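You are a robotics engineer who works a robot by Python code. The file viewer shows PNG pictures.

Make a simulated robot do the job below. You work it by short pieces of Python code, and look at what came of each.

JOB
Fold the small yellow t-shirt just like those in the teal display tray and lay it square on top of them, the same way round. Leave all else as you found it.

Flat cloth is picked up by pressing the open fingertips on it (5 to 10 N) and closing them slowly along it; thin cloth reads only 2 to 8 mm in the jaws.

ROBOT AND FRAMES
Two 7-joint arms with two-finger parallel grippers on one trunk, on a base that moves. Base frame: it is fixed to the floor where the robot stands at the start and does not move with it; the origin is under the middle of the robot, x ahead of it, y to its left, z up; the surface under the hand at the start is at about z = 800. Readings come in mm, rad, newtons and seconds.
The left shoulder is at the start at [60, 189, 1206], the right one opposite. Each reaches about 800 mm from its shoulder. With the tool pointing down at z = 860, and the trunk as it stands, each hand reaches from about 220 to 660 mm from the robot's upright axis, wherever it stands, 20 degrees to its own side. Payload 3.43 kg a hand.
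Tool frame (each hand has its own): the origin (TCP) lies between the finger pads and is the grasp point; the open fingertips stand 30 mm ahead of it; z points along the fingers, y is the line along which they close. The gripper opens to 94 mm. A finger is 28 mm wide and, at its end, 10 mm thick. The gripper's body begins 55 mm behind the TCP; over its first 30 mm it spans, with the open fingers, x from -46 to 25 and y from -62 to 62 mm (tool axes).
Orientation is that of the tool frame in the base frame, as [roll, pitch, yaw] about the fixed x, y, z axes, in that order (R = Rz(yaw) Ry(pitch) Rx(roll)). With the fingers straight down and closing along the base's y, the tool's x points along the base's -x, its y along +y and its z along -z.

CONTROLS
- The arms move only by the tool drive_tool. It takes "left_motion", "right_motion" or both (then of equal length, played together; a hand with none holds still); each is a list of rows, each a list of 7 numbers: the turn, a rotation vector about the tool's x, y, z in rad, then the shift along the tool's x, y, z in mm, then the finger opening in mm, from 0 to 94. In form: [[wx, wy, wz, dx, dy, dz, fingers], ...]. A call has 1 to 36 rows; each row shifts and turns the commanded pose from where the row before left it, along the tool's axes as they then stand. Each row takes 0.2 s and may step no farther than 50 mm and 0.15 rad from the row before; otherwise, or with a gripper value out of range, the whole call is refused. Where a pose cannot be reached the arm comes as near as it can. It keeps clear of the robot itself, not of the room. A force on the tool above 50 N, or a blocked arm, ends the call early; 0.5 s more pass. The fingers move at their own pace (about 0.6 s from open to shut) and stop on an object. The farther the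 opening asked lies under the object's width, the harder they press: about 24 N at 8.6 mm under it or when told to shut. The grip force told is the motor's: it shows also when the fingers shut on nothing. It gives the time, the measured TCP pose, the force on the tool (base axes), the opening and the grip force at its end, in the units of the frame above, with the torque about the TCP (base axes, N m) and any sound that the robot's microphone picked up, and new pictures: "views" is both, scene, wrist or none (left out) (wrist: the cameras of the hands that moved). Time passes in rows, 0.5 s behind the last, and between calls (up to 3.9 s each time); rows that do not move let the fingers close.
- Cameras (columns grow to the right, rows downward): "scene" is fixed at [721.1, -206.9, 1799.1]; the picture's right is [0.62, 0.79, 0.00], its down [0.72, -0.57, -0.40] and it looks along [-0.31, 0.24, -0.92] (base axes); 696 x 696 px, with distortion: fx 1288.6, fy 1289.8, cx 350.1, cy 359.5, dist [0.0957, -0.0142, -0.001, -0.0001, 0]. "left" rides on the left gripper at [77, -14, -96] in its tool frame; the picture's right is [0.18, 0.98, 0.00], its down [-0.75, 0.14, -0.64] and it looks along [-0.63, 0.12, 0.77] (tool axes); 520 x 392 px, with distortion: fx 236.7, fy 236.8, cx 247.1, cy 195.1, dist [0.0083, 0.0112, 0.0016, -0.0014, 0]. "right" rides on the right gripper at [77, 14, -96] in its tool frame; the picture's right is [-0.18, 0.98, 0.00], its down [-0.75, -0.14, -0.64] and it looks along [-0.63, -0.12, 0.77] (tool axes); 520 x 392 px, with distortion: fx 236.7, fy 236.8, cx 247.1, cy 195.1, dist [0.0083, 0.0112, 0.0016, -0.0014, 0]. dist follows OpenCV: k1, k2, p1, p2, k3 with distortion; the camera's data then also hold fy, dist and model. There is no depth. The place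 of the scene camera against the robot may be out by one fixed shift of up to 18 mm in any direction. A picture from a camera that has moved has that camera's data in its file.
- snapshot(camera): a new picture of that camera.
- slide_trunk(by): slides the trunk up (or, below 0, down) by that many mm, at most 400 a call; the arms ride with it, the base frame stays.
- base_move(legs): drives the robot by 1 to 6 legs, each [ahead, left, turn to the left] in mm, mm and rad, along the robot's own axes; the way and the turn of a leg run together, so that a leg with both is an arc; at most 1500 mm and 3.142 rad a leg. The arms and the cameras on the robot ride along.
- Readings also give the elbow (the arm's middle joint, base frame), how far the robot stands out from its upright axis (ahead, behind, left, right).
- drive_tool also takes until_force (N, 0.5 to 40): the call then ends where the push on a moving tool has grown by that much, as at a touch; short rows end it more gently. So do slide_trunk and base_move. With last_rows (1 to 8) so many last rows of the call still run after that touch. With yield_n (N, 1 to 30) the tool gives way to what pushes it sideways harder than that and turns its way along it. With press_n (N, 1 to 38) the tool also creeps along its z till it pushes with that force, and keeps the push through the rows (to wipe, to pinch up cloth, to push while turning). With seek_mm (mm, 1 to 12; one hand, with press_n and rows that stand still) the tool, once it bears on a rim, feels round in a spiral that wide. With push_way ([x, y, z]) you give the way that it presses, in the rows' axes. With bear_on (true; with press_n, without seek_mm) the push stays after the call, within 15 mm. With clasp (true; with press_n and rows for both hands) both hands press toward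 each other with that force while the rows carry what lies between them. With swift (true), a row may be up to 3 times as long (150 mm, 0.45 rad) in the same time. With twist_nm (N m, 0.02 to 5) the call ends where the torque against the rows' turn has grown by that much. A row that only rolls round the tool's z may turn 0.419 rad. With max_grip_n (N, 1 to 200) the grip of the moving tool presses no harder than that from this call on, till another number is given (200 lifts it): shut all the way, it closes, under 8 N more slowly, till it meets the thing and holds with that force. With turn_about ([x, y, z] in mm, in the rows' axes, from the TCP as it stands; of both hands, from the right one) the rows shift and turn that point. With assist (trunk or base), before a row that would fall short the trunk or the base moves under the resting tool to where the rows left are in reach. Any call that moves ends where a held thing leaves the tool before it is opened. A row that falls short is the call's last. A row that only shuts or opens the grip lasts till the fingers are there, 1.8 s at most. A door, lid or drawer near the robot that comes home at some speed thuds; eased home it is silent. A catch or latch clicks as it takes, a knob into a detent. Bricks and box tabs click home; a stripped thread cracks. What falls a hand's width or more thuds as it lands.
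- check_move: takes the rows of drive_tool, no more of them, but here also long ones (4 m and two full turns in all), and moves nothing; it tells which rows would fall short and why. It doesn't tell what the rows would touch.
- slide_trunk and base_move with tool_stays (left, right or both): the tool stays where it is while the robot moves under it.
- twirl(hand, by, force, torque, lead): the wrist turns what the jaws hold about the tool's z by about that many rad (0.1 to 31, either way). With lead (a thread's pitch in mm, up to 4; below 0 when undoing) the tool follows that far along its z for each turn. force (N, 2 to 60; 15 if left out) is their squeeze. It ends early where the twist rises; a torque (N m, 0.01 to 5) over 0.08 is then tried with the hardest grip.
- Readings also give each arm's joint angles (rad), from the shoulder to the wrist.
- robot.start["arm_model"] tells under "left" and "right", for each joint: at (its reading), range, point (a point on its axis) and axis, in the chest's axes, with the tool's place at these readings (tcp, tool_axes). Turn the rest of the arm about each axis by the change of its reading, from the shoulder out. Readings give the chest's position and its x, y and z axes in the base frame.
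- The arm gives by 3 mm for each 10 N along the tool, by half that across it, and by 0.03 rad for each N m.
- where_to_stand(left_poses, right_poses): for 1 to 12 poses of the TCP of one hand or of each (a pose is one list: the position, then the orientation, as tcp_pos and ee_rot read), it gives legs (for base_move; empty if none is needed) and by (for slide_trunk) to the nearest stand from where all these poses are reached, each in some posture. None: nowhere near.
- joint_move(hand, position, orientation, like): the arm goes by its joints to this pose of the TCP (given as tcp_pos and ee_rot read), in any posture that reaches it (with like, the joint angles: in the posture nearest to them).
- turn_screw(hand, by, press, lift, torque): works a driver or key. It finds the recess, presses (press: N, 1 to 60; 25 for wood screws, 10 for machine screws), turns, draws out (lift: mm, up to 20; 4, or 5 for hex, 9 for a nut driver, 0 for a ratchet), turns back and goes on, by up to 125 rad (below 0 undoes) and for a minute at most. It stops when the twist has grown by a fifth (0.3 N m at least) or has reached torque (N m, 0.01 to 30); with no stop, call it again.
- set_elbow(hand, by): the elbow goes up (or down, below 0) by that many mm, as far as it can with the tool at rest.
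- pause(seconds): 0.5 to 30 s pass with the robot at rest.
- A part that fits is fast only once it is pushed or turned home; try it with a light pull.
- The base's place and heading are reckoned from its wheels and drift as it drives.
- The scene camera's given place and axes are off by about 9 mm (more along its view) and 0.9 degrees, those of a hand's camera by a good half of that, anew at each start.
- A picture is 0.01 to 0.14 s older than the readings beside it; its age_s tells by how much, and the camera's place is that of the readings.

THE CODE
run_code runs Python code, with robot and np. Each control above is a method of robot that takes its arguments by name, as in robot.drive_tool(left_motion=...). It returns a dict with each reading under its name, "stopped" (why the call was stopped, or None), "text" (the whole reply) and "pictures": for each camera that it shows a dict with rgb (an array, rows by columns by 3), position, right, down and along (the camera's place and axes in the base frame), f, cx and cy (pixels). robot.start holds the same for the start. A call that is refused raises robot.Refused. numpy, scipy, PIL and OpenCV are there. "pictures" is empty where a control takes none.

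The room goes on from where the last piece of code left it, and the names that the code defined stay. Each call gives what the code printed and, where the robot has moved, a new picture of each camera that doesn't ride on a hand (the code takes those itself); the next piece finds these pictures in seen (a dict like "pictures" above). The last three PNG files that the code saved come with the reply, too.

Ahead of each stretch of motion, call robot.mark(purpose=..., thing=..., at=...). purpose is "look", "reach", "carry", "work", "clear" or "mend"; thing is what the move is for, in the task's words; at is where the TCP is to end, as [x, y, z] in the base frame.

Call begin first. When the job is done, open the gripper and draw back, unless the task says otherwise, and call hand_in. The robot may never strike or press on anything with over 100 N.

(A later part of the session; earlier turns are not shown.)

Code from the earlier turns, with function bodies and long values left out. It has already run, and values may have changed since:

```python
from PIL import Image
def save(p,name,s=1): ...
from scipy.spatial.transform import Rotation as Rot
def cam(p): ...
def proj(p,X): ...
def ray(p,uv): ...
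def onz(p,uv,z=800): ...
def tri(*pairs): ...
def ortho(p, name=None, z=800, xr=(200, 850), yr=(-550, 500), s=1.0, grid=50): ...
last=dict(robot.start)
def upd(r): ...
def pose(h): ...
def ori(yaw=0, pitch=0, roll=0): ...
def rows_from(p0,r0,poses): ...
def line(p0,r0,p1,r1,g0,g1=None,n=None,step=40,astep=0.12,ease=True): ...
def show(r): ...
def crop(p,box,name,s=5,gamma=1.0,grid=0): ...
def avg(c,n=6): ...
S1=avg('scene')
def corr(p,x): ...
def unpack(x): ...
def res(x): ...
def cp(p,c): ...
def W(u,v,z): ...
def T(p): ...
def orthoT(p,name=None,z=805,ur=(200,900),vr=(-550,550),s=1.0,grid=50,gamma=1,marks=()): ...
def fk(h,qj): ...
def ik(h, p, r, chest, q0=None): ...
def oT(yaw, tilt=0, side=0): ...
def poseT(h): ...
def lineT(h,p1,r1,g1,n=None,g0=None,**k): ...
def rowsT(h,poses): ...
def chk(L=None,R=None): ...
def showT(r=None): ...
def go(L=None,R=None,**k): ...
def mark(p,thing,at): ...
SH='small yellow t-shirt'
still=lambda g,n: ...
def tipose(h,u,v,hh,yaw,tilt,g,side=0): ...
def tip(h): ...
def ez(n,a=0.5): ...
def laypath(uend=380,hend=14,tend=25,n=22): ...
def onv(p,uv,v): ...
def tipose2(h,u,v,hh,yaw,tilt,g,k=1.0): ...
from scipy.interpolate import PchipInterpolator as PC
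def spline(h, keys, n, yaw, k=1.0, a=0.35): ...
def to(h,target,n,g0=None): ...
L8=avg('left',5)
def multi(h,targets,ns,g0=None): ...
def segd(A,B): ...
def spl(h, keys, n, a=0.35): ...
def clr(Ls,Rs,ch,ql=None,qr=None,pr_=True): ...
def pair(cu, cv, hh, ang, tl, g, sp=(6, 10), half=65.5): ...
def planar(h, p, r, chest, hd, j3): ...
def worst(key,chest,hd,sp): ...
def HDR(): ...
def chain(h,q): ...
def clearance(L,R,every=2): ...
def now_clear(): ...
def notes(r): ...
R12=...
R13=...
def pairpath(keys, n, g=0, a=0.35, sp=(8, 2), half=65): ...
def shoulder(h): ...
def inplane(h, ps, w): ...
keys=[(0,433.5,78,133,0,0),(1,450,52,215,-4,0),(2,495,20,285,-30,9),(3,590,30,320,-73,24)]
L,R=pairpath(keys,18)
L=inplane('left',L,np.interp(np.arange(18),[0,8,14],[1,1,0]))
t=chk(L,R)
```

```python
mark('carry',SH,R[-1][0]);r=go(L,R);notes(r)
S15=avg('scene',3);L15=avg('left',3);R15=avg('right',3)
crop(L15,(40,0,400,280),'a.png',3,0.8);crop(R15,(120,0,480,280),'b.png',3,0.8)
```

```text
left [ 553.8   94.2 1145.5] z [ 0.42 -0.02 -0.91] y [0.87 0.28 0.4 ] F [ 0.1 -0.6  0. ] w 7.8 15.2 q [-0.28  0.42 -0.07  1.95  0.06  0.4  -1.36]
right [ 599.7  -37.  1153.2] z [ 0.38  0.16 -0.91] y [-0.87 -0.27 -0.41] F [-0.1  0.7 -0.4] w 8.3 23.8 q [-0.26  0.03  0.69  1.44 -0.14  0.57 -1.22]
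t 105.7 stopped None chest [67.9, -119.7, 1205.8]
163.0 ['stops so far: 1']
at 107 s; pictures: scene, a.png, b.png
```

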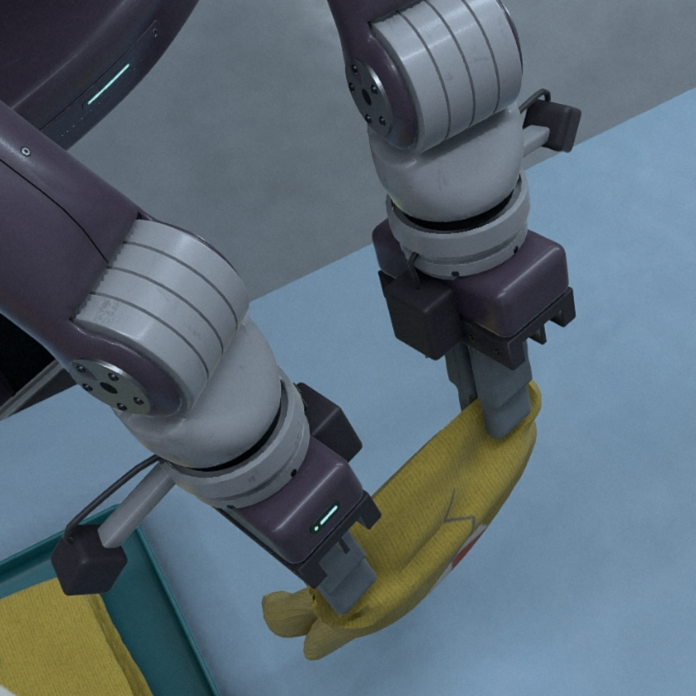

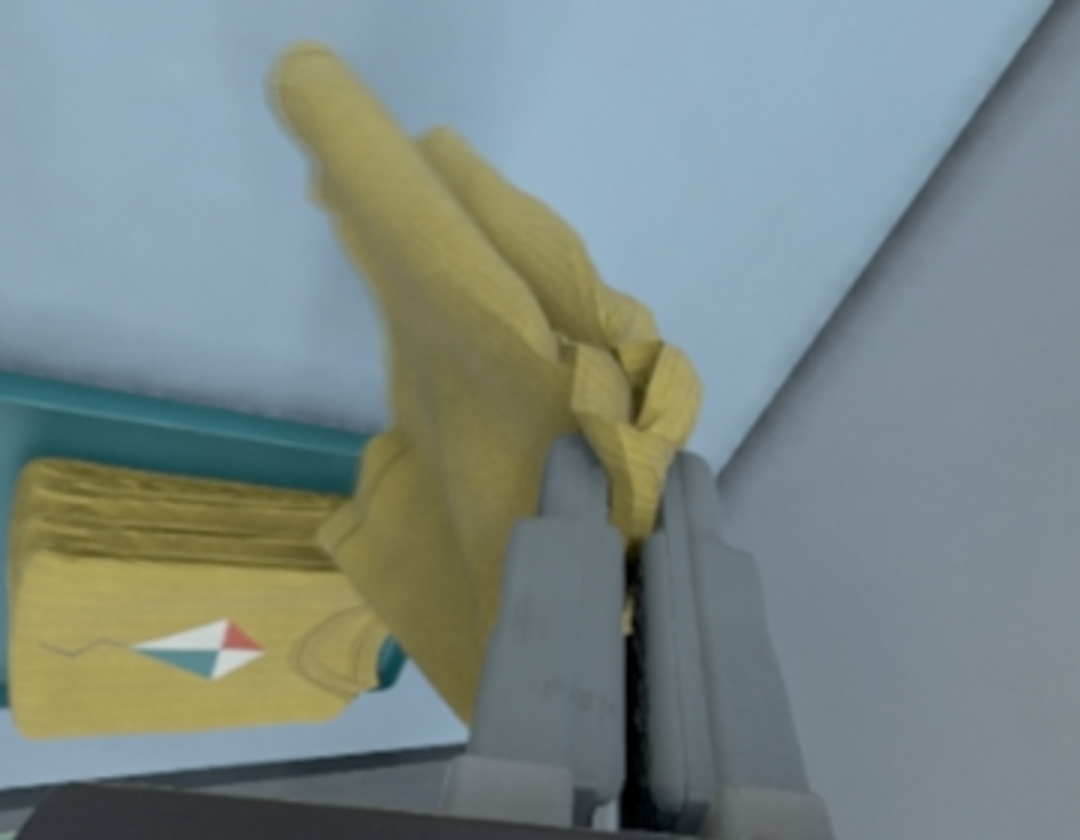

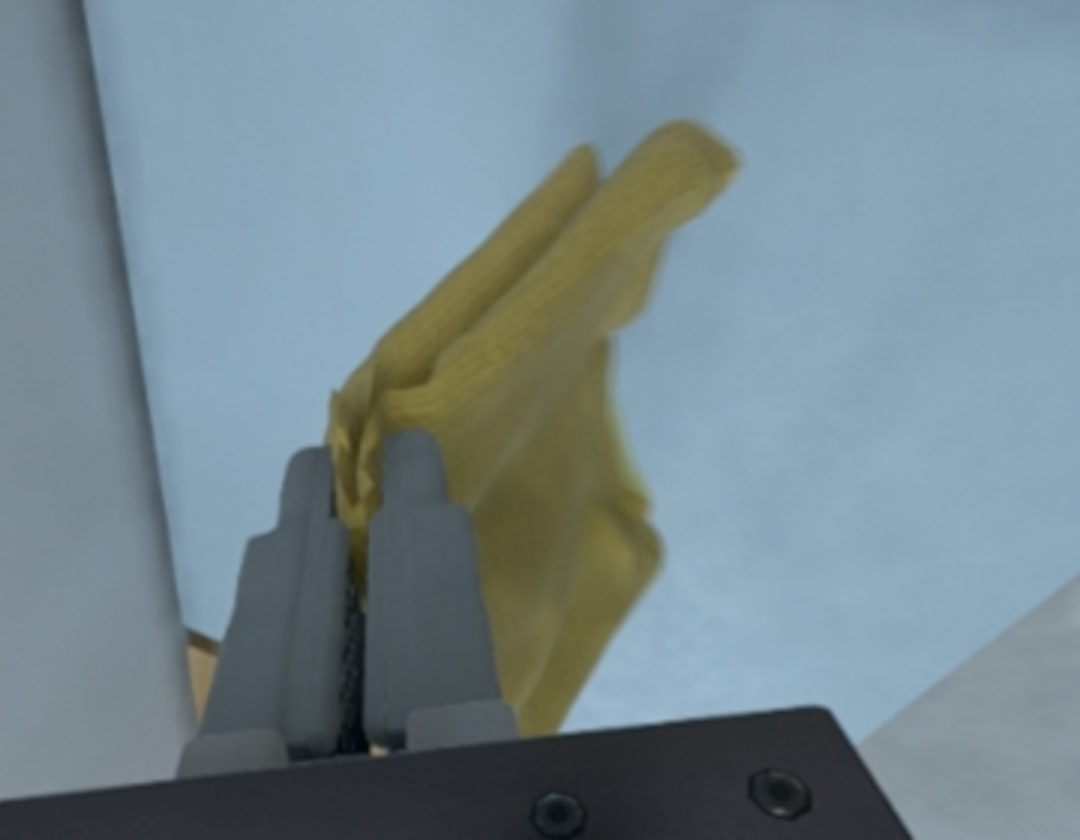

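```python
crop(S15,(240,350,580,690),'a.png',3,0.9,grid=20)
crop(L15,(30,130,200,260),'b.png',6,0.8,grid=10)
l=cp(L15,'left');rr=cp(R15,'right');s=cp(S15,'scene')
print(tip('left'),tip('right'))
print('hem corner right',*[(T(X).round(),np.round(e,1)) for X,e in [tri((rr,(120+715/3,150/3)),(s,(268,607))),tri((l,(40+320/3,545/3)),(rr,(120+738/3,160/3)))]])
print('hem corner left',[(T(X).round(),np.round(e,1)) for X,e in [tri((l,(40+285/3,70/3)),(rr,(120+660/3,550/3)))]])
print('shoulder right',[(T(X).round(),np.round(e,1)) for X,e in [tri((rr,(120+588/3,145/3)),(s,(309,657)))]])
```

```text
[570.04772783  93.72568142 319.72499724] [608.24294245 -32.35887358 321.19016232]
hem corner right (array([567., -66., 961.]), array([4.4, 4.4])) (array([560., -71., 971.]), array([2.7, 2.7]))
hem corner left [(array([522.,  98., 947.]), array([1.7, 1.7]))]
shoulder right [(array([608., -58., 955.]), array([4.4, 4.4]))]
at 107 s; pictures: a.png, b.png
```

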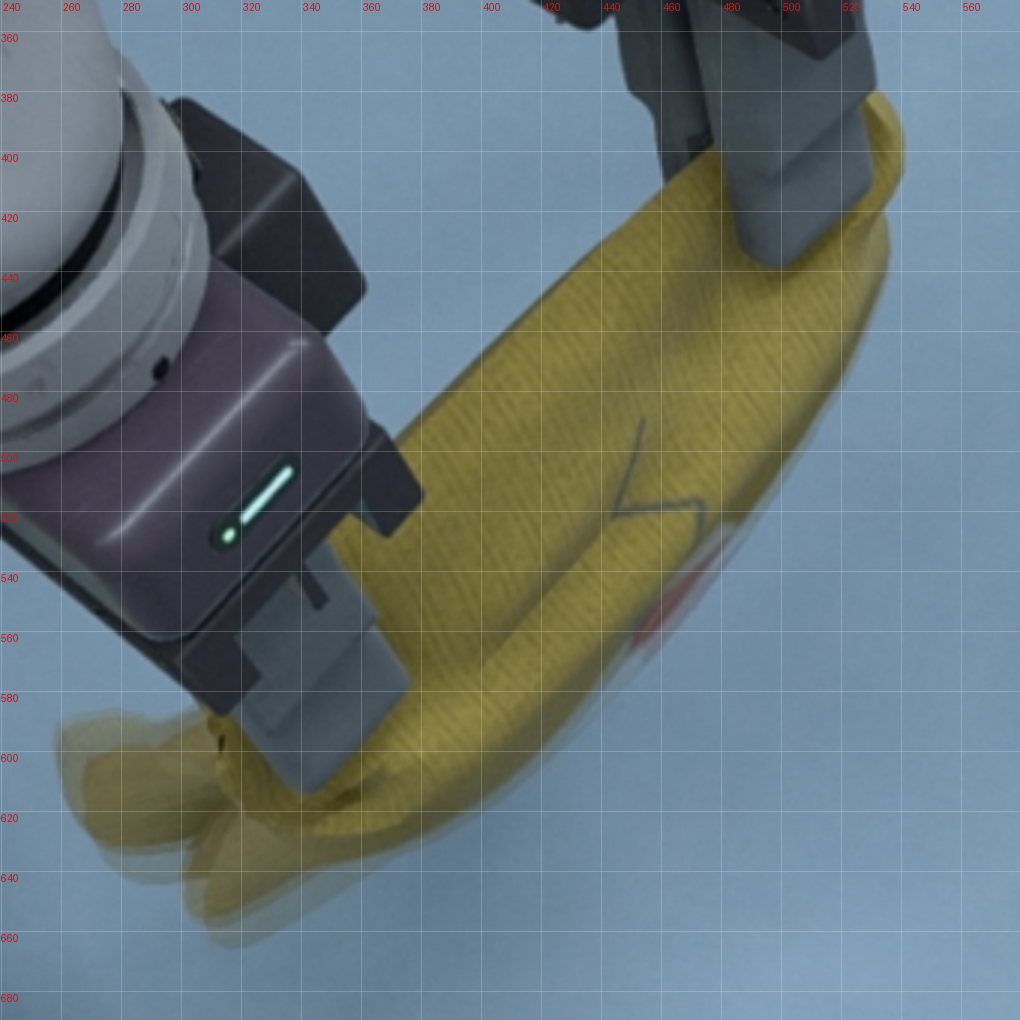

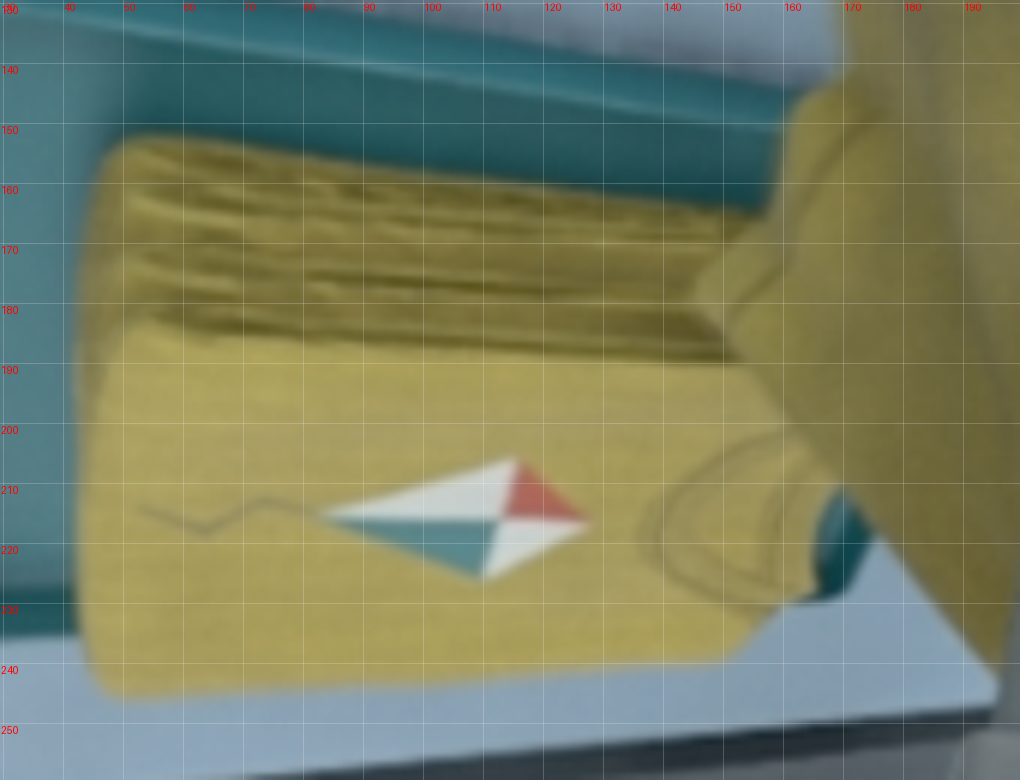

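```python
A=orthoT(cp(L8,'left'),None,z=0,ur=(-700,500),vr=(-1300,300),s=0.5,grid=100,gamma=0.7)
B=orthoT(cp(R13,'right'),None,z=0,ur=(-700,500),vr=(-1300,300),s=0.5,grid=100,gamma=0.6)
A.save('a.png');B.save('b.png')
Image.fromarray(np.hstack([(255*(L8['rgb']/255.)**0.6).astype(np.uint8),(255*(R12['rgb']/255.)**0.6).astype(np.uint8)])).resize((1560,588),Image.LANCZOS).save('c.png')
```

```text
at 107 s; pictures: a.png, b.png, c.png
```

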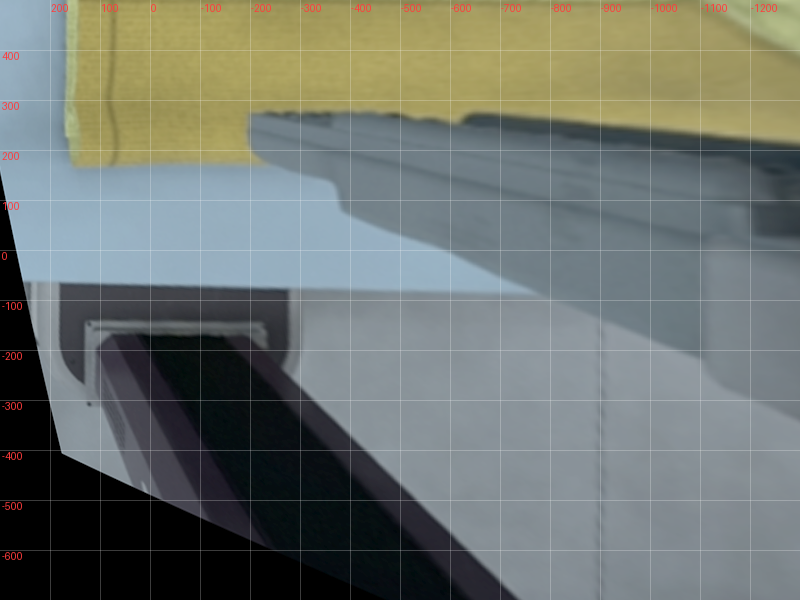

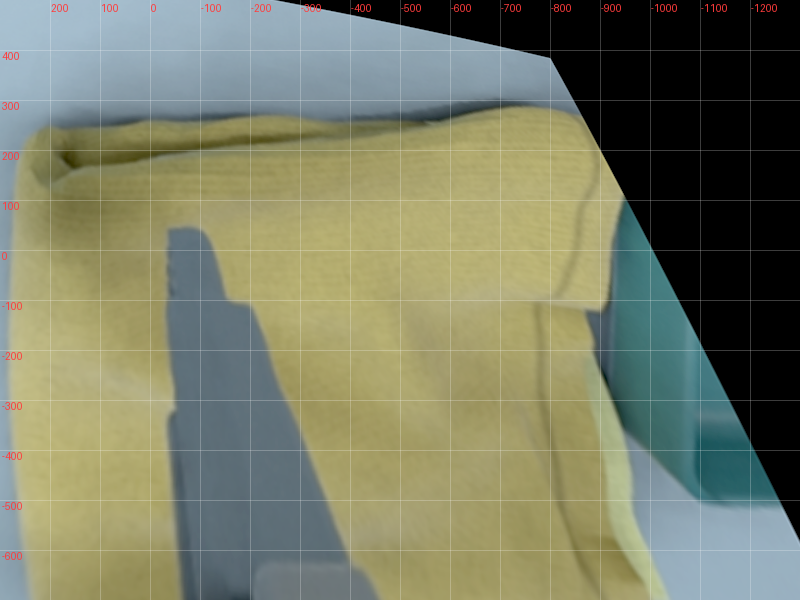

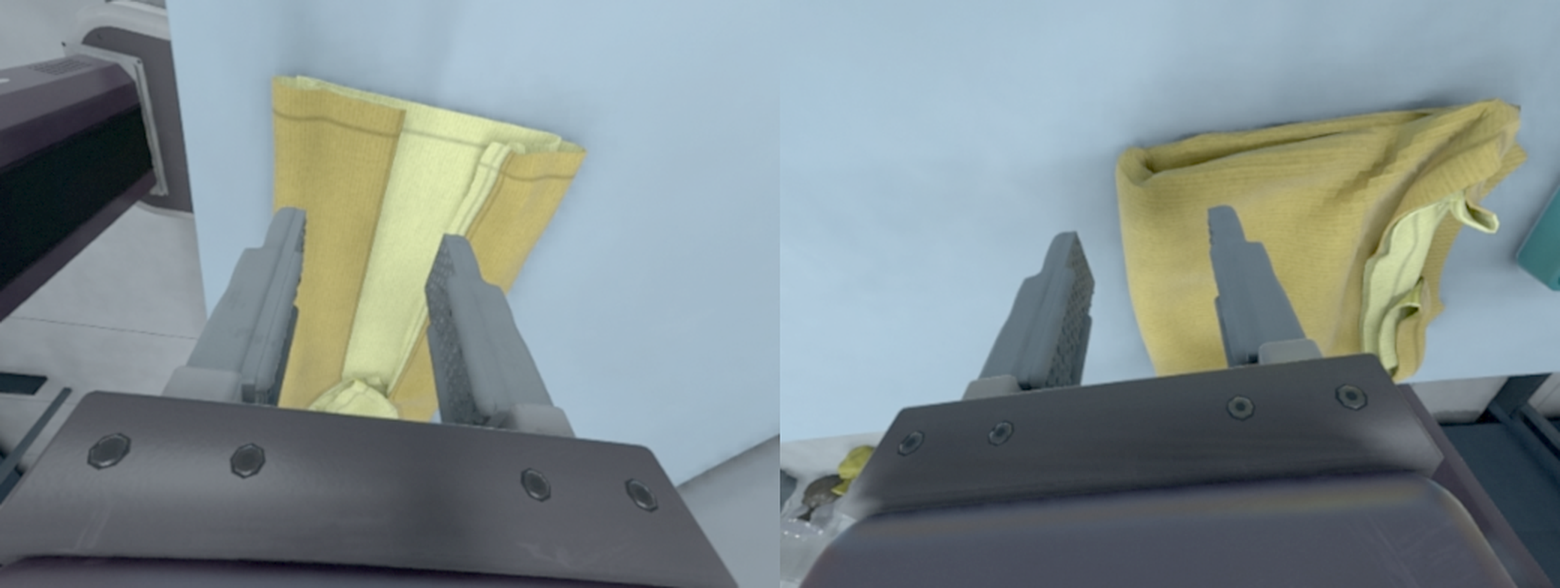

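```python
mark('carry',SH,[505,-262,1150])
r=upd(robot.base_move(legs=[[-122,-139,-0.293]]));showT();notes(r)
print(last['robot x, y, heading'],T(last['chest position']),tip('left'),tip('right'))
L16=robot.snapshot(camera='left')['pictures']['left'];R16=robot.snapshot(camera='right')['pictures']['right']
Image.fromarray(np.hstack([L16['rgb'],R16['rgb']])).resize((1560,588),Image.LANCZOS).save('a.png')
A=orthoT(cp(L16,'left'),None,z=876,ur=(380,740),vr=(-420,-120),s=2,grid=20);B=orthoT(cp(R16,'right'),None,z=881,ur=(380,740),vr=(-420,-120),s=2,grid=20)
Image.fromarray(np.hstack([A,B])).save('b.png')
```

```text
left [ 491.4 -209.4 1145.4] z [ 0.4  -0.14 -0.91] y [ 0.92 -0.    0.4 ] F [-0.2 -0.  -0.2] w 7.8 14.9 q [-0.28  0.43 -0.07  1.94  0.05  0.4  -1.36]
right [ 495.3 -348.1 1153.1] z [ 0.41  0.03 -0.91] y [-0.91  0.01 -0.41] F [-0.1  1.1 -0.5] w 8.1 23.7 q [-0.26  0.03  0.69  1.44 -0.13  0.57 -1.22]
t 109.6 stopped None chest [-57.6, -253.5, 1205.8]
162.0 ['stops so far: 1']
[-58.5, -252.6, -0.178] [ -14.97048256 -259.53014209 1205.8       ] [ 506.85999784 -213.60667358  319.61789074] [ 504.7840443  -347.18973257  321.1141161 ]
at 110 s; pictures: scene, a.png, b.png
```

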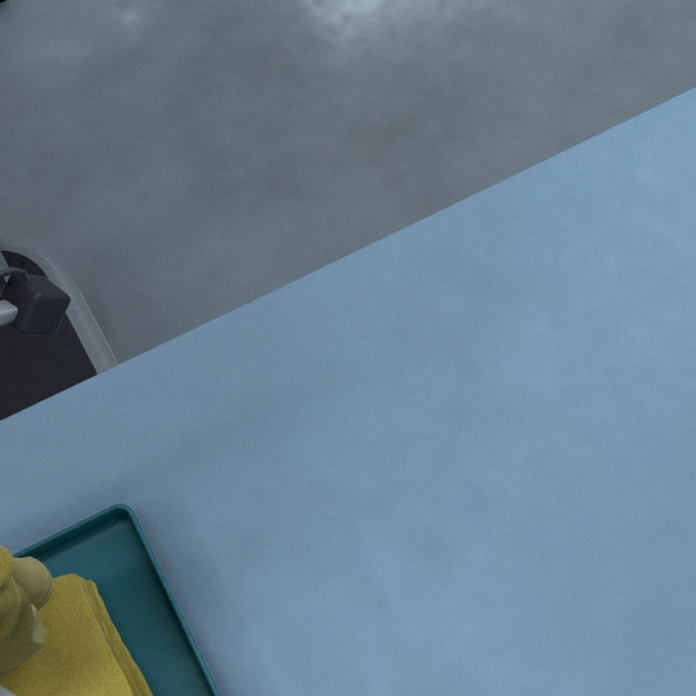

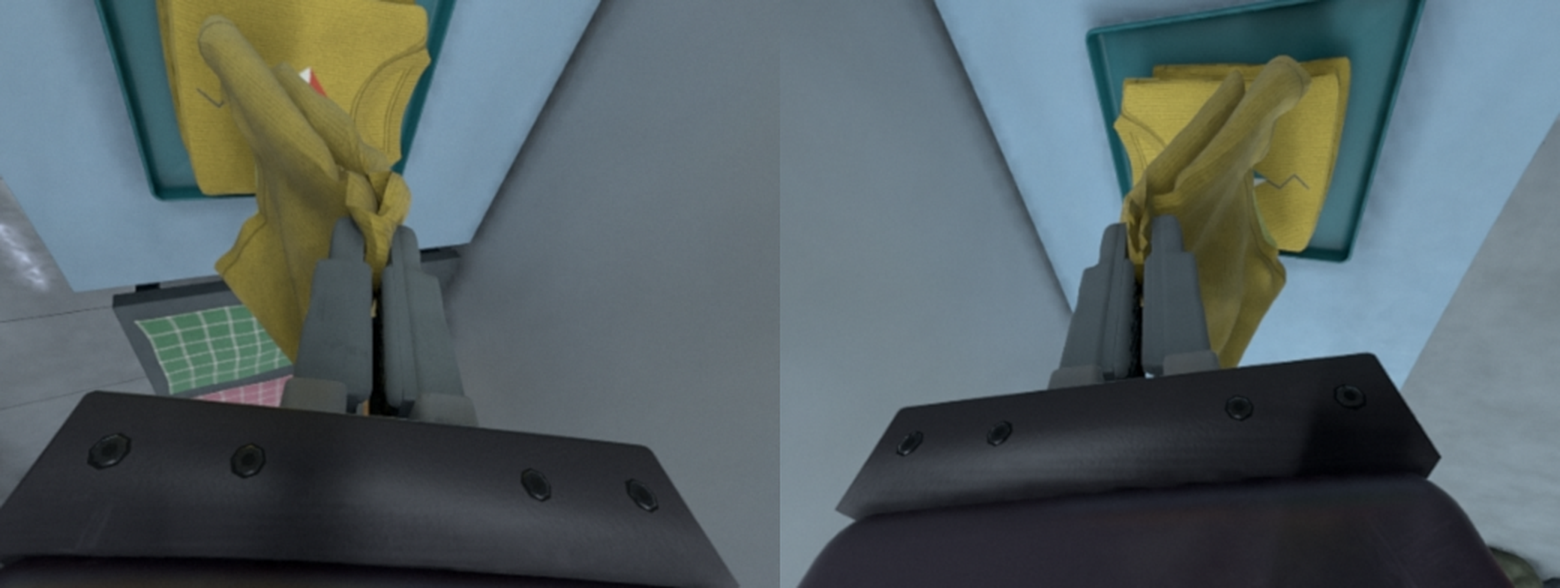

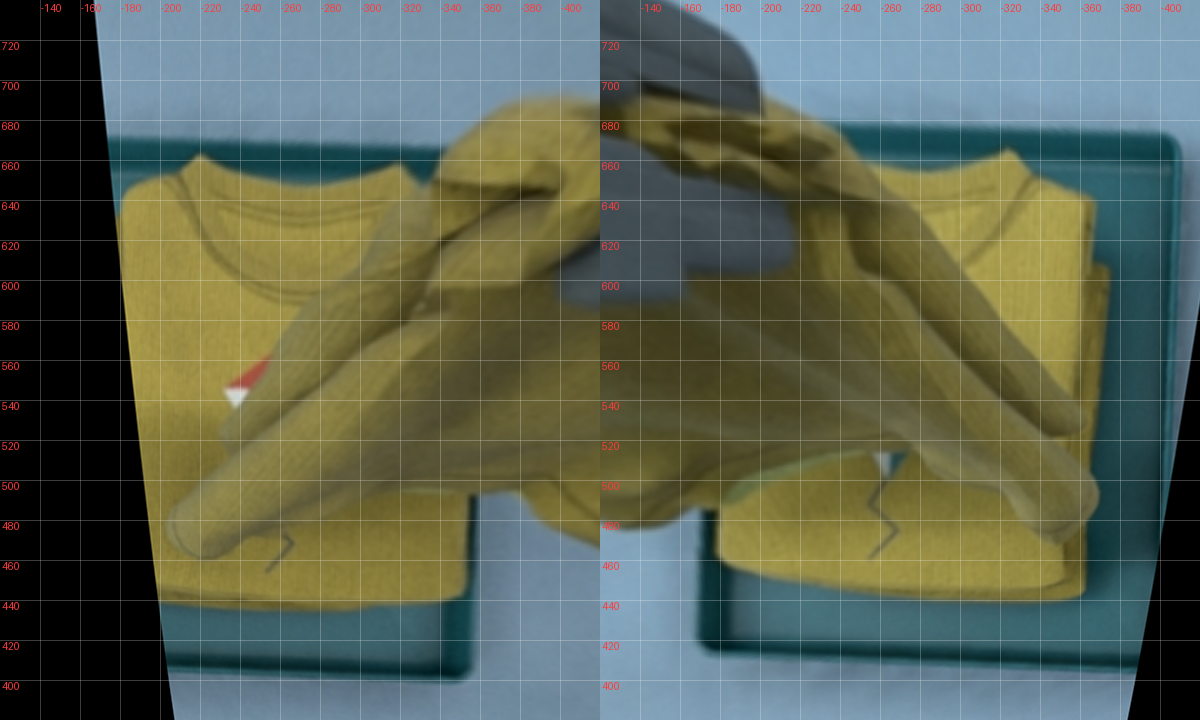

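```python
def pp2(keys,n,g=0,a=0.35,half=65.5):
    # keys: (s,cu,cv,height,ang,tilt,splayL,splayR)
    K=np.array(keys,float);f=PC(K[:,0],K[:,1:]);L=[];R=[]
    for t in ez(n,a):
        k=f(K[0,0]+t*(K[-1,0]-K[0,0]));l,r=pair(*k[:5],g,sp=k[5:7],half=half);L.append(l);R.append(r)
    return L,R
L1_,R1_=pp2([(0,505.8,-280.4,320.3,-90.5,24,8,2),(1,620,-277,312,-92,32,8,4),(1.7,705,-276,292,-92,38,8,5),(2.2,732,-276,256,-92,40,8,5)],14,half=66)
L2_,R2_=pp2([(0,732,-276,256,-92,40,8,5),(0.45,688,-274,223,-92,42,8,6),(1.3,600,-270.5,168,-92,50,9,8),(2.4,488,-266.4,99,-92,60,10,9)],16,half=65.5)
t=chk(L1_+L2_,R1_+R2_);clearance(L1_+L2_,R1_+R2_,2)
```

```text
left_motion 30 max step 24.7 0.032
right_motion 30 max step 24.7 0.033
right hand would fall short: row 22, 27 (row 22: joint 3 at its end (1 is at the shoulder); short by 6.0 mm and 0.0 rad; another posture of the arm reaches the last pose; with assist the robot looks for a place from which the rows are in reach)
[ 518. -209. 1145.] 0 0 [-0.26  0.49 -0.08  1.86  0.07  0.39 -1.41] [-0.25  0.12  0.67  1.35 -0.13  0.56 -1.23] 162.0
[ 553. -208. 1142.] 0 0 [-0.24  0.58 -0.09  1.76  0.09  0.38 -1.46] [-0.24  0.22  0.64  1.25 -0.13  0.54 -1.24] 164.0
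[ 594. -207. 1137.] 0 0 [-0.22  0.69 -0.11  1.62  0.1   0.38 -1.5 ] [-0.22  0.35  0.6   1.13 -0.12  0.52 -1.26] 166.0
[ 640. -206. 1129.] 0 0 [-0.2   0.82 -0.13  1.45  0.11  0.38 -1.53] [-0.2   0.52  0.53  0.97 -0.1   0.51 -1.3 ] 168.0
[ 681. -205. 1117.] 0 0 [-0.18  0.97 -0.15  1.27  0.11  0.39 -1.55] [-0.19  0.71  0.45  0.82 -0.09  0.51 -1.33] 169.0
[ 702. -205. 1098.] 0 0 [-0.18  1.06 -0.16  1.17  0.12  0.38 -1.56] [-0.18  0.82  0.41  0.73 -0.09  0.49 -1.33] 169.0
[ 712. -205. 1077.] 0 0 [-0.17  1.13 -0.16  1.12  0.12  0.35 -1.57] [-0.18  0.9   0.39  0.69 -0.1   0.46 -1.33] 169.0
[ 689. -205. 1060.] 0 0 [-0.18  1.04 -0.09  1.28  0.19  0.19 -1.63] [-0.19  0.78  0.52  0.81 -0.13  0.32 -1.28] 170.0
[ 660. -203. 1039.] 0 0 [-0.19  0.76  0.42  1.16  0.44  0.06 -1.88] [-0.2   0.64  0.72  0.89 -0.26  0.16 -1.15] 172.0
[ 625. -202. 1016.] 0 0 [-0.2   0.69  0.48  1.35 -0.09 -0.18 -1.35] [-0.21  0.39  1.24  0.62 -0.46  0.1  -0.94] 175.0
[ 587. -200.  992.] 0 0 [-0.22  0.63  0.6   1.48 -0.02 -0.43 -1.43] [-0.23  0.22  1.64  0.44 -1.78  0.06  0.37] 179.0
[ 550. -198.  969.] 0 1 [-0.24  0.61  0.71  1.57  0.02 -0.66 -1.45] [-0.26  0.15  1.64  0.72 -2.84  0.29  1.46] 180.0
[ 515. -197.  947.] 0 6 [-0.26  0.61  0.81  1.62  0.04 -0.87 -1.46] [-0.31  0.15  1.64  0.9  -2.84  0.52  1.5 ] 178.0
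[ 485. -196.  928.] 0 7 [-0.29  0.64  0.89  1.64  0.06 -1.04 -1.46] [-0.35  0.18  1.64  1.01 -2.84  0.72  1.54] 178.0
[ 461. -195.  912.] 0 6 [-0.31  0.67  0.96  1.63  0.08 -1.18 -1.46] [-0.39  0.24  1.64  1.08 -2.84  0.87  1.58] 179.0
at 112 s; pictures: scene
```

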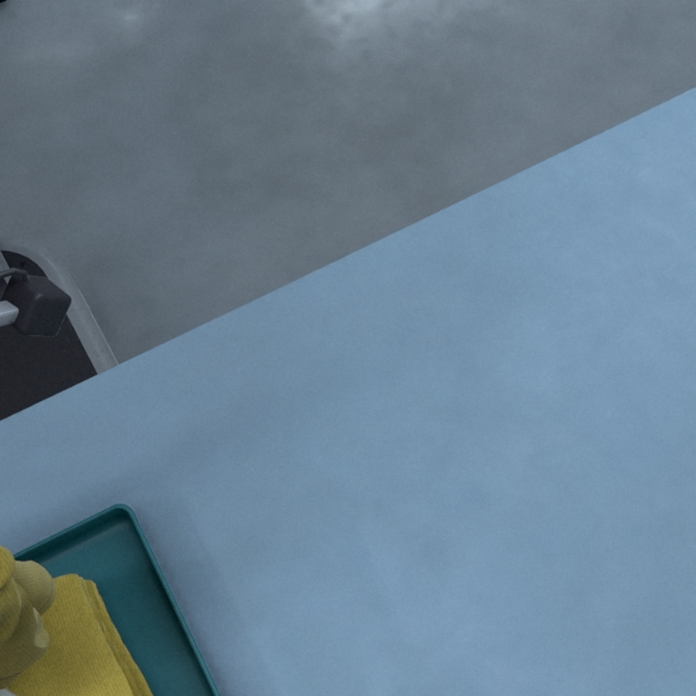

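```python
w=np.interp(np.arange(30),[0,12,23,29],[0,1,1,0.4])
LL=inplane('left',L1_+L2_,w);RR=inplane('right',R1_+R2_,w)
t=chk(LL,RR);clearance(LL,RR,3)
for i in(13,20,29):print(LL[i][1].apply([0,0,1]).round(2),RR[i][1].apply([0,0,1]).round(2),LL[i][1].apply([1,0,0]).round(2),RR[i][1].apply([1,0,0]).round(2))
```

```text
left_motion 30 max step 24.6 0.033
right_motion 30 max step 24.7 0.033
every row is in reach
[ 535. -208. 1144.] 0 0 [-0.25  0.54 -0.08  1.81  0.07  0.39 -1.42] [-0.24  0.17  0.66  1.3  -0.11  0.55 -1.26] 164.0
[ 594. -207. 1137.] 0 0 [-0.22  0.69 -0.11  1.62  0.06  0.38 -1.46] [-0.21  0.35  0.6   1.13 -0.07  0.52 -1.31] 167.0
[ 662. -206. 1123.] 0 0 [-0.2   0.9  -0.14  1.36  0.04  0.38 -1.46] [-0.18  0.62  0.48  0.9  -0.03  0.5  -1.38] 169.0
[ 702. -206. 1098.] 0 0 [-0.19  1.06 -0.16  1.17  0.01  0.37 -1.45] [-0.17  0.83  0.4   0.74 -0.01  0.49 -1.41] 170.0
[ 701. -206. 1069.] 0 0 [-0.19  1.09 -0.13  1.2   0.    0.27 -1.44] [-0.17  0.84  0.45  0.75 -0.    0.39 -1.42] 170.0
[ 660. -204. 1039.] 0 0 [-0.2   0.91  0.08  1.39  0.07  0.01 -1.51] [-0.18  0.66  0.64  0.96 -0.    0.14 -1.42] 174.0
[ 606. -201. 1004.] 0 0 [-0.22  0.81  0.23  1.63 -0.   -0.36 -1.44] [-0.2   0.5   0.85  1.16  0.   -0.2  -1.42] 181.0
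[ 550. -198.  969.] 0 0 [-0.23  0.78  0.38  1.79 -0.   -0.73 -1.44] [-0.22  0.41  1.04  1.31  0.   -0.53 -1.42] 190.0
[ 500. -196.  937.] 0 0 [-0.26  0.81  0.52  1.86  0.01 -1.05 -1.45] [-0.26  0.4   1.19  1.37  0.05 -0.82 -1.45] 195.0
[ 462. -194.  912.] 0 0 [-0.3   0.88  0.62  1.87  0.05 -1.28 -1.45] [-0.32  0.44  1.3   1.38  0.12 -1.03 -1.46] 194.0
[ 0.64 -0.13 -0.76] [ 0.64  0.1  -0.76] [ 0.1   0.99 -0.08] [ 0.04 -0.99 -0.09]
[ 0.72 -0.17 -0.67] [ 0.73  0.14 -0.67] [ 0.14  0.99 -0.1 ] [ 0.09 -0.99 -0.11]
[ 0.84 -0.22 -0.49] [ 0.85  0.16 -0.5 ] [ 0.2   0.98 -0.1 ] [ 0.13 -0.99 -0.1 ]
at 112 s; pictures: scene
```

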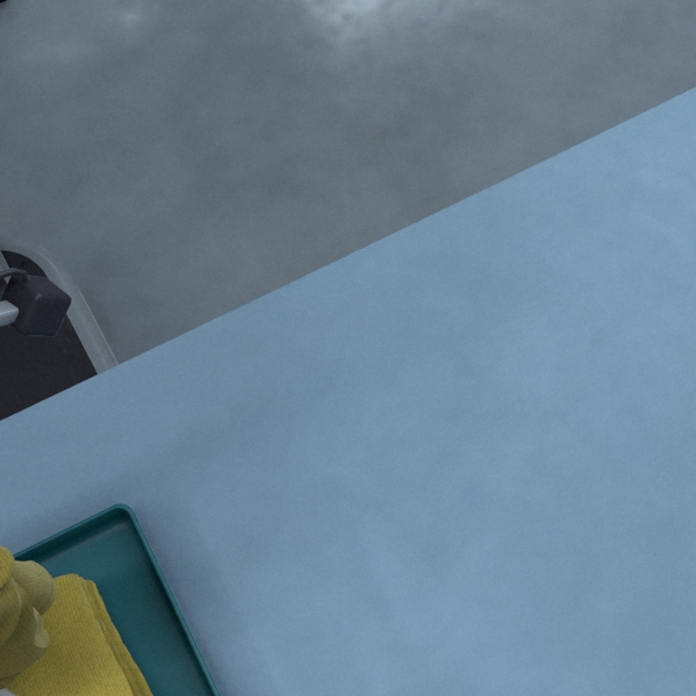

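```python
L1_,R1_=pp2([(0,505.8,-280.4,320.3,-90.5,24,8,2),(1,620,-277,312,-92,32,8,3),(1.7,705,-276,292,-92,38,8,4),(2.2,732,-276,256,-92,40,8,4)],14,half=65.5)
L2_,R2_=pp2([(0,732,-276,256,-92,40,8,4),(0.45,688,-274,223,-92,42,8,4),(1.3,600,-270.5,168,-92,50,8,4),(2.4,488,-266.4,99,-92,60,8,4)],16,half=65)
w=np.interp(np.arange(30),[0,12,20,27],[0,1,1,0])
LL=inplane('left',L1_+L2_,w);RR=inplane('right',R1_+R2_,w)
t=chk(LL,RR)
if 'every row' in t:
    mark('carry',SH,RR[13][0]);r=go(LL[:14],RR[:14],views='wrist');notes(r)
    save(r['pictures']['left'],'a.png',2);save(r['pictures']['right'],'b.png',2)
```

```text
left_motion 30 max step 24.6 0.032
right_motion 30 max step 24.7 0.033
every row is in reach
left [ 711.9 -206.8 1077.3] z [ 0.64 -0.13 -0.76] y [ 0.76 -0.03  0.64] F [-0.4  0.2 -0.1] w 7.6 14.3 q [-0.19  1.09 -0.12  1.12 -0.01  0.34 -1.44]
right [ 713.3 -344.1 1083.8] z [ 0.64  0.1  -0.77] y [-0.77  0.02 -0.64] F [ 0.2  0.3 -0.4] w 8.1 23.3 q [-0.17  0.87  0.41  0.7   0.    0.45 -1.43]
t 115.1 stopped None chest [-55.7, -253.4, 1205.6]
168.0 ['stops so far: 1']
at 115 s; pictures: scene, a.png, b.png
```

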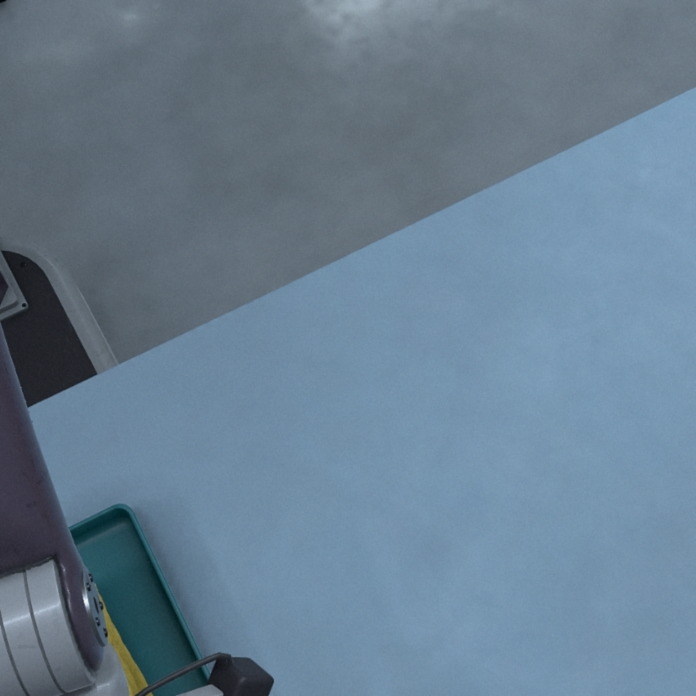

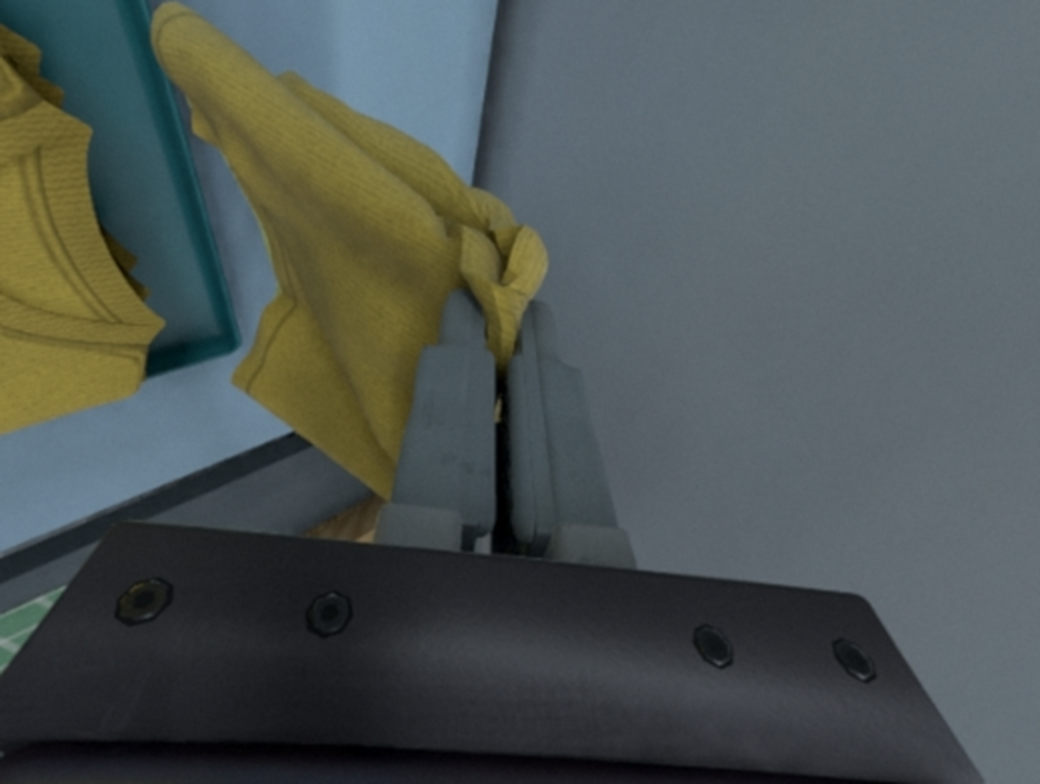

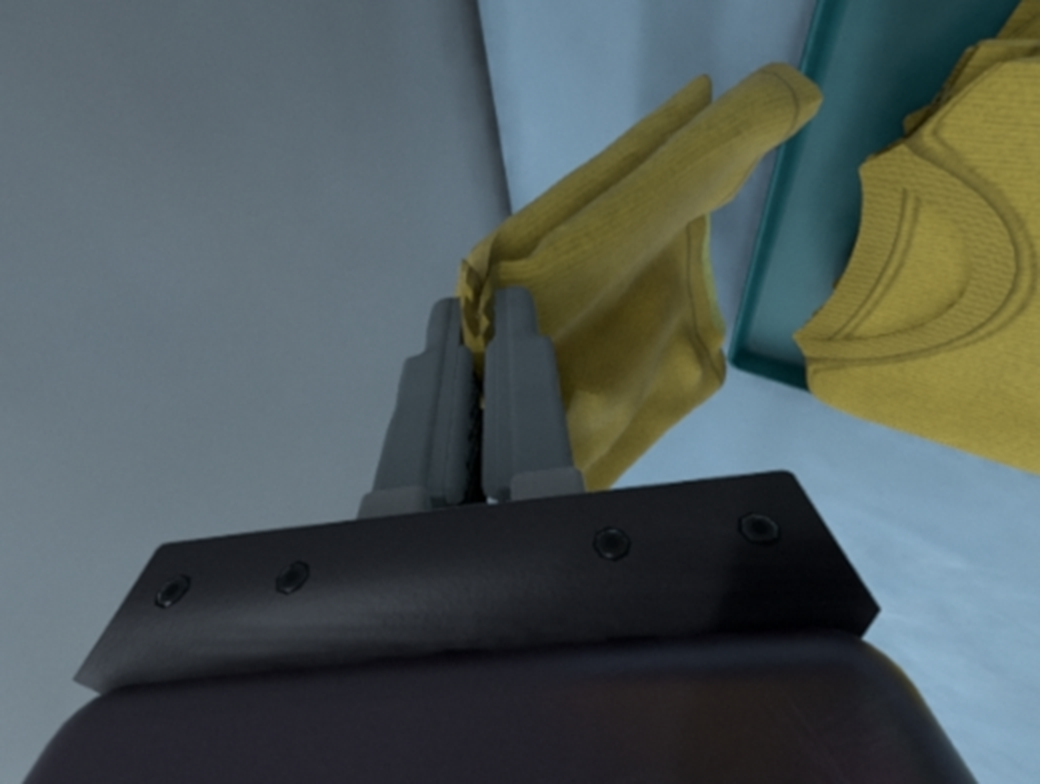

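```python
l=cp(r['pictures']['left'],'left');rr=cp(r['pictures']['right'],'right')
for n,a,b in[('stack collar L',(45,64),(396.5,168)),('stack collar R',(82.5,161.5),(430.5,82.5)),('hem L',(80,8),(362,188)),('hem R',(116.5,190.5),(409,50)),('stack shoulder R',(70,195),(497,27)),('tray far corner L',(75,0),(364,182))]:
    X,e=tri((l,a),(rr,b));print(n,T(X).round(1),np.round(e,1))
print(tip('left'),tip('right'))
```

```text
stack collar L [ 667.6 -218.3  872.1] [3.3 3.3]
stack collar R [ 661.8 -320.4  871.2] [3.7 3.7]
hem L [ 701.2 -178.7  881.9] [1.6 1.6]
hem R [ 680.6 -355.5  896.8] [3.9 3.9]
stack shoulder R [ 635.2 -360.3  873.2] [3.3 3.3]
tray far corner L [ 702.9 -177.6  867.8] [2.2 2.2]
[ 734.5149519  -210.69818198  255.90118081] [ 729.33567664 -341.08048339  256.13106284]
at 115 s; pictures: none, as the robot has not moved
```

```python
L2_,R2_=pp2([(0,732,-276,256,-92,40,8,4),(0.3,715,-275.3,229,-92,41,8,4),(0.6,688,-274.3,210,-92,42,8,4),(1.4,600,-271,162,-92,50,8,4),(2.5,492,-266.6,101,-92,60,8,4)],18,half=65)
w=np.interp(np.arange(18),[0,8,15],[1,1,0])
LL=inplane('left',L2_,w);RR=inplane('right',R2_,w)
t=chk(LL,RR)
if 'every row' in t:
    mark('carry',SH,RR[-1][0]);r=go(LL,RR);notes(r)
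    L17=avg('left',3);R17=avg('right',3)
    save(L17,'a.png',2);save(R17,'b.png',2)
    A=orthoT(cp(L17,'left'),None,z=893,ur=(380,740),vr=(-420,-120),s=2,grid=20);B=orthoT(cp(R17,'right'),None,z=898,ur=(380,740),vr=(-420,-120),s=2,grid=20)
    Image.fromarray(np.hstack([A,B])).save('c.png')
```

```text
left_motion 18 max step 21.7 0.033
right_motion 18 max step 21.7 0.033
every row is in reach
left [ 465.5 -195.9  914.8] z [ 0.85 -0.17 -0.49] y [ 0.5  -0.02  0.87] F [-0.3  0.1  0.4] w 7.6 14.2 q [-0.34  0.9   0.56  1.91  0.14 -1.28 -1.46]
right [ 467.1 -332.7  920.3] z [ 0.87  0.04 -0.5 ] y [-0.5   0.02 -0.87] F [ 0.7  0.3 -0.1] w 8.1 23.1 q [-0.43  0.46  1.26  1.38  0.38 -1.   -1.55]
t 119.7 stopped None chest [-57.0, -253.3, 1205.7]
165.0 ['stops so far: 1']
at 120 s; pictures: scene, a.png, b.png, c.png
```

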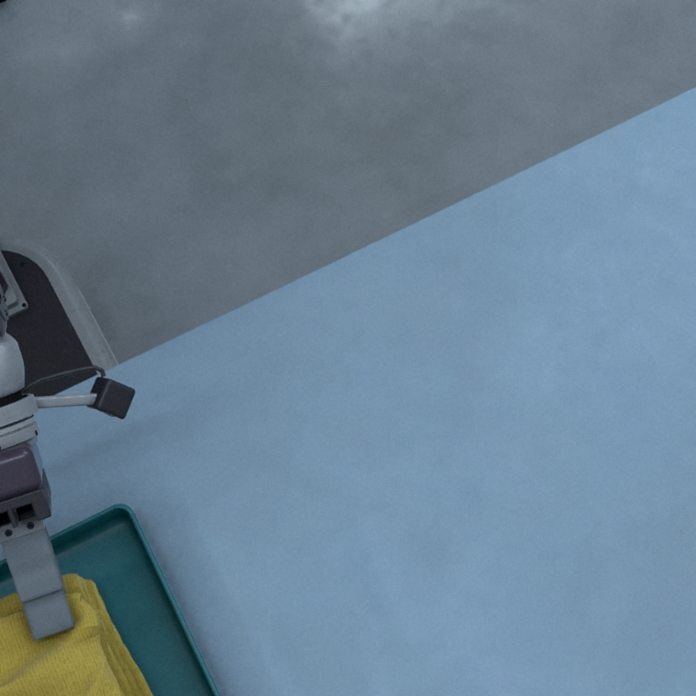

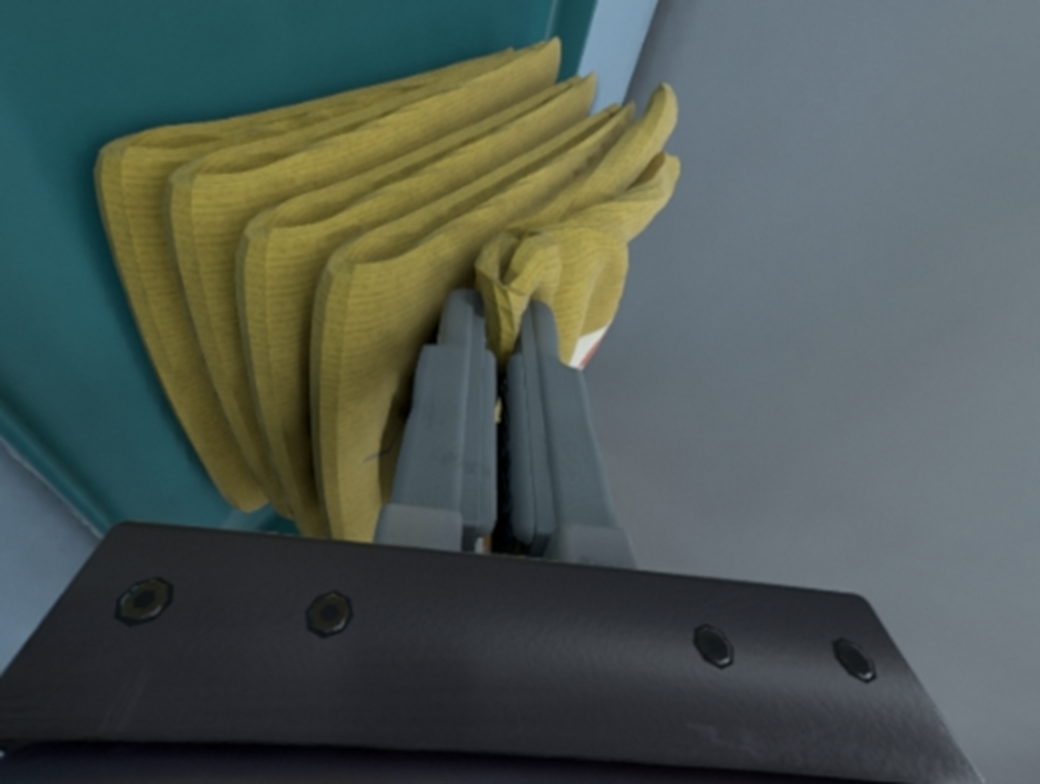

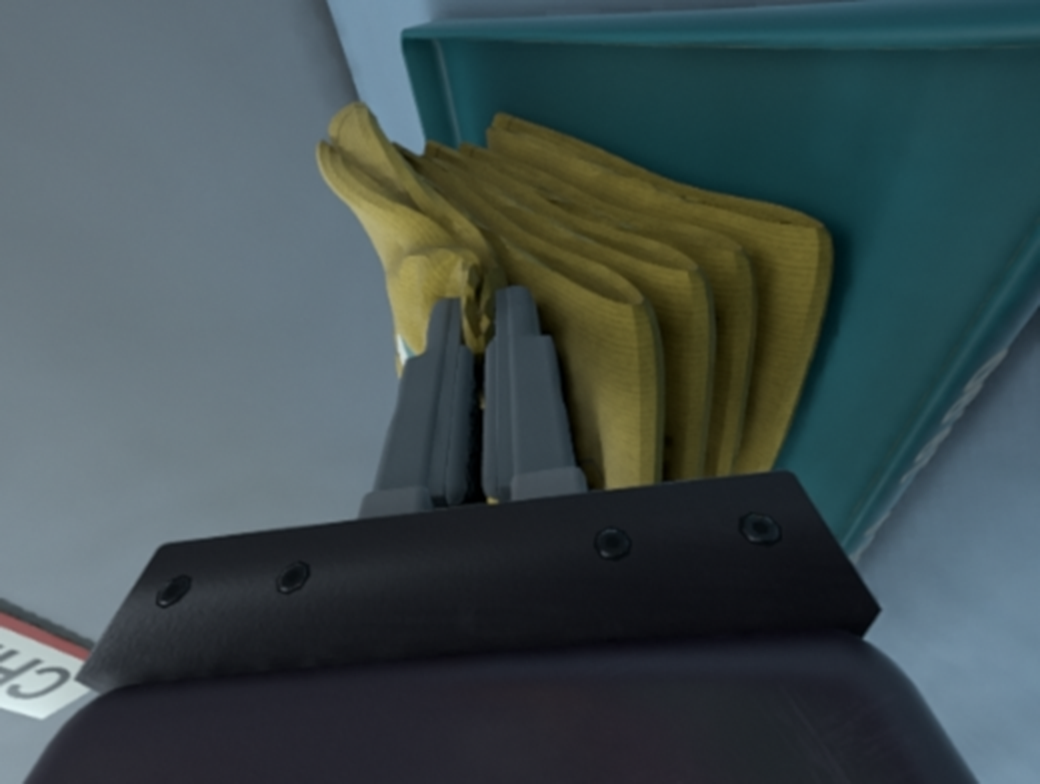

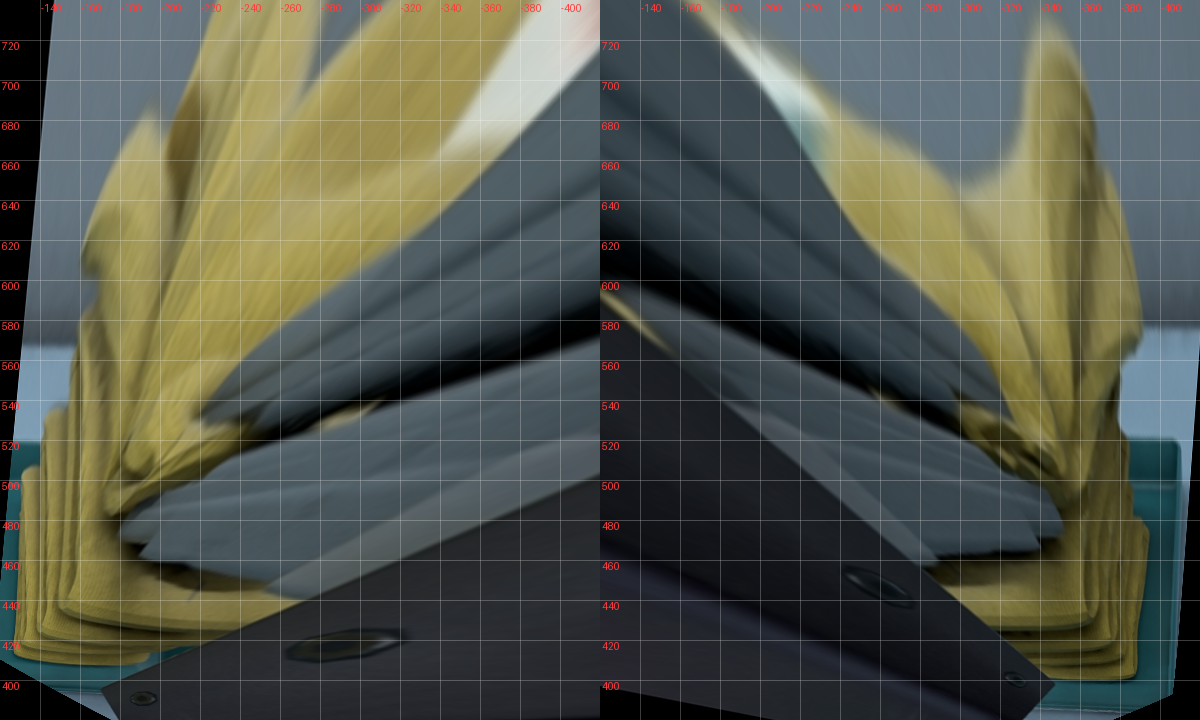

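```python
S17=avg('scene',5)
A=crop(S17,(0,540,170,696),None,4,0.8,grid=20);B=crop(S1,(0,540,170,696),None,4,0.8,grid=20)
Image.fromarray(np.hstack([A,B])).save('a.png')
crop(L17,(140,10,360,230),'b.png',5,0.8,grid=20);crop(R17,(140,30,360,250),'c.png',5,0.7,grid=20)
print(tip('left'),tip('right'))
for h,p in(('left',L17),('right',R17)):
    P,Q=pose(h)
    print(h,[proj(cp(p,h),P+Q.apply([14,0,30-d])).round() for d in(0,20,30,40,50)])
```

```text
[ 494.65211707 -200.92889019  101.47885133] [ 490.08018108 -331.55489087  100.61944651]
left [array([254., 145.]), array([254., 165.]), array([255., 177.]), array([255., 190.]), array([256., 206.])]
right [array([239., 147.]), array([238., 164.]), array([237., 175.]), array([237., 186.]), array([236., 200.])]
at 120 s; pictures: a.png, b.png, c.png
```

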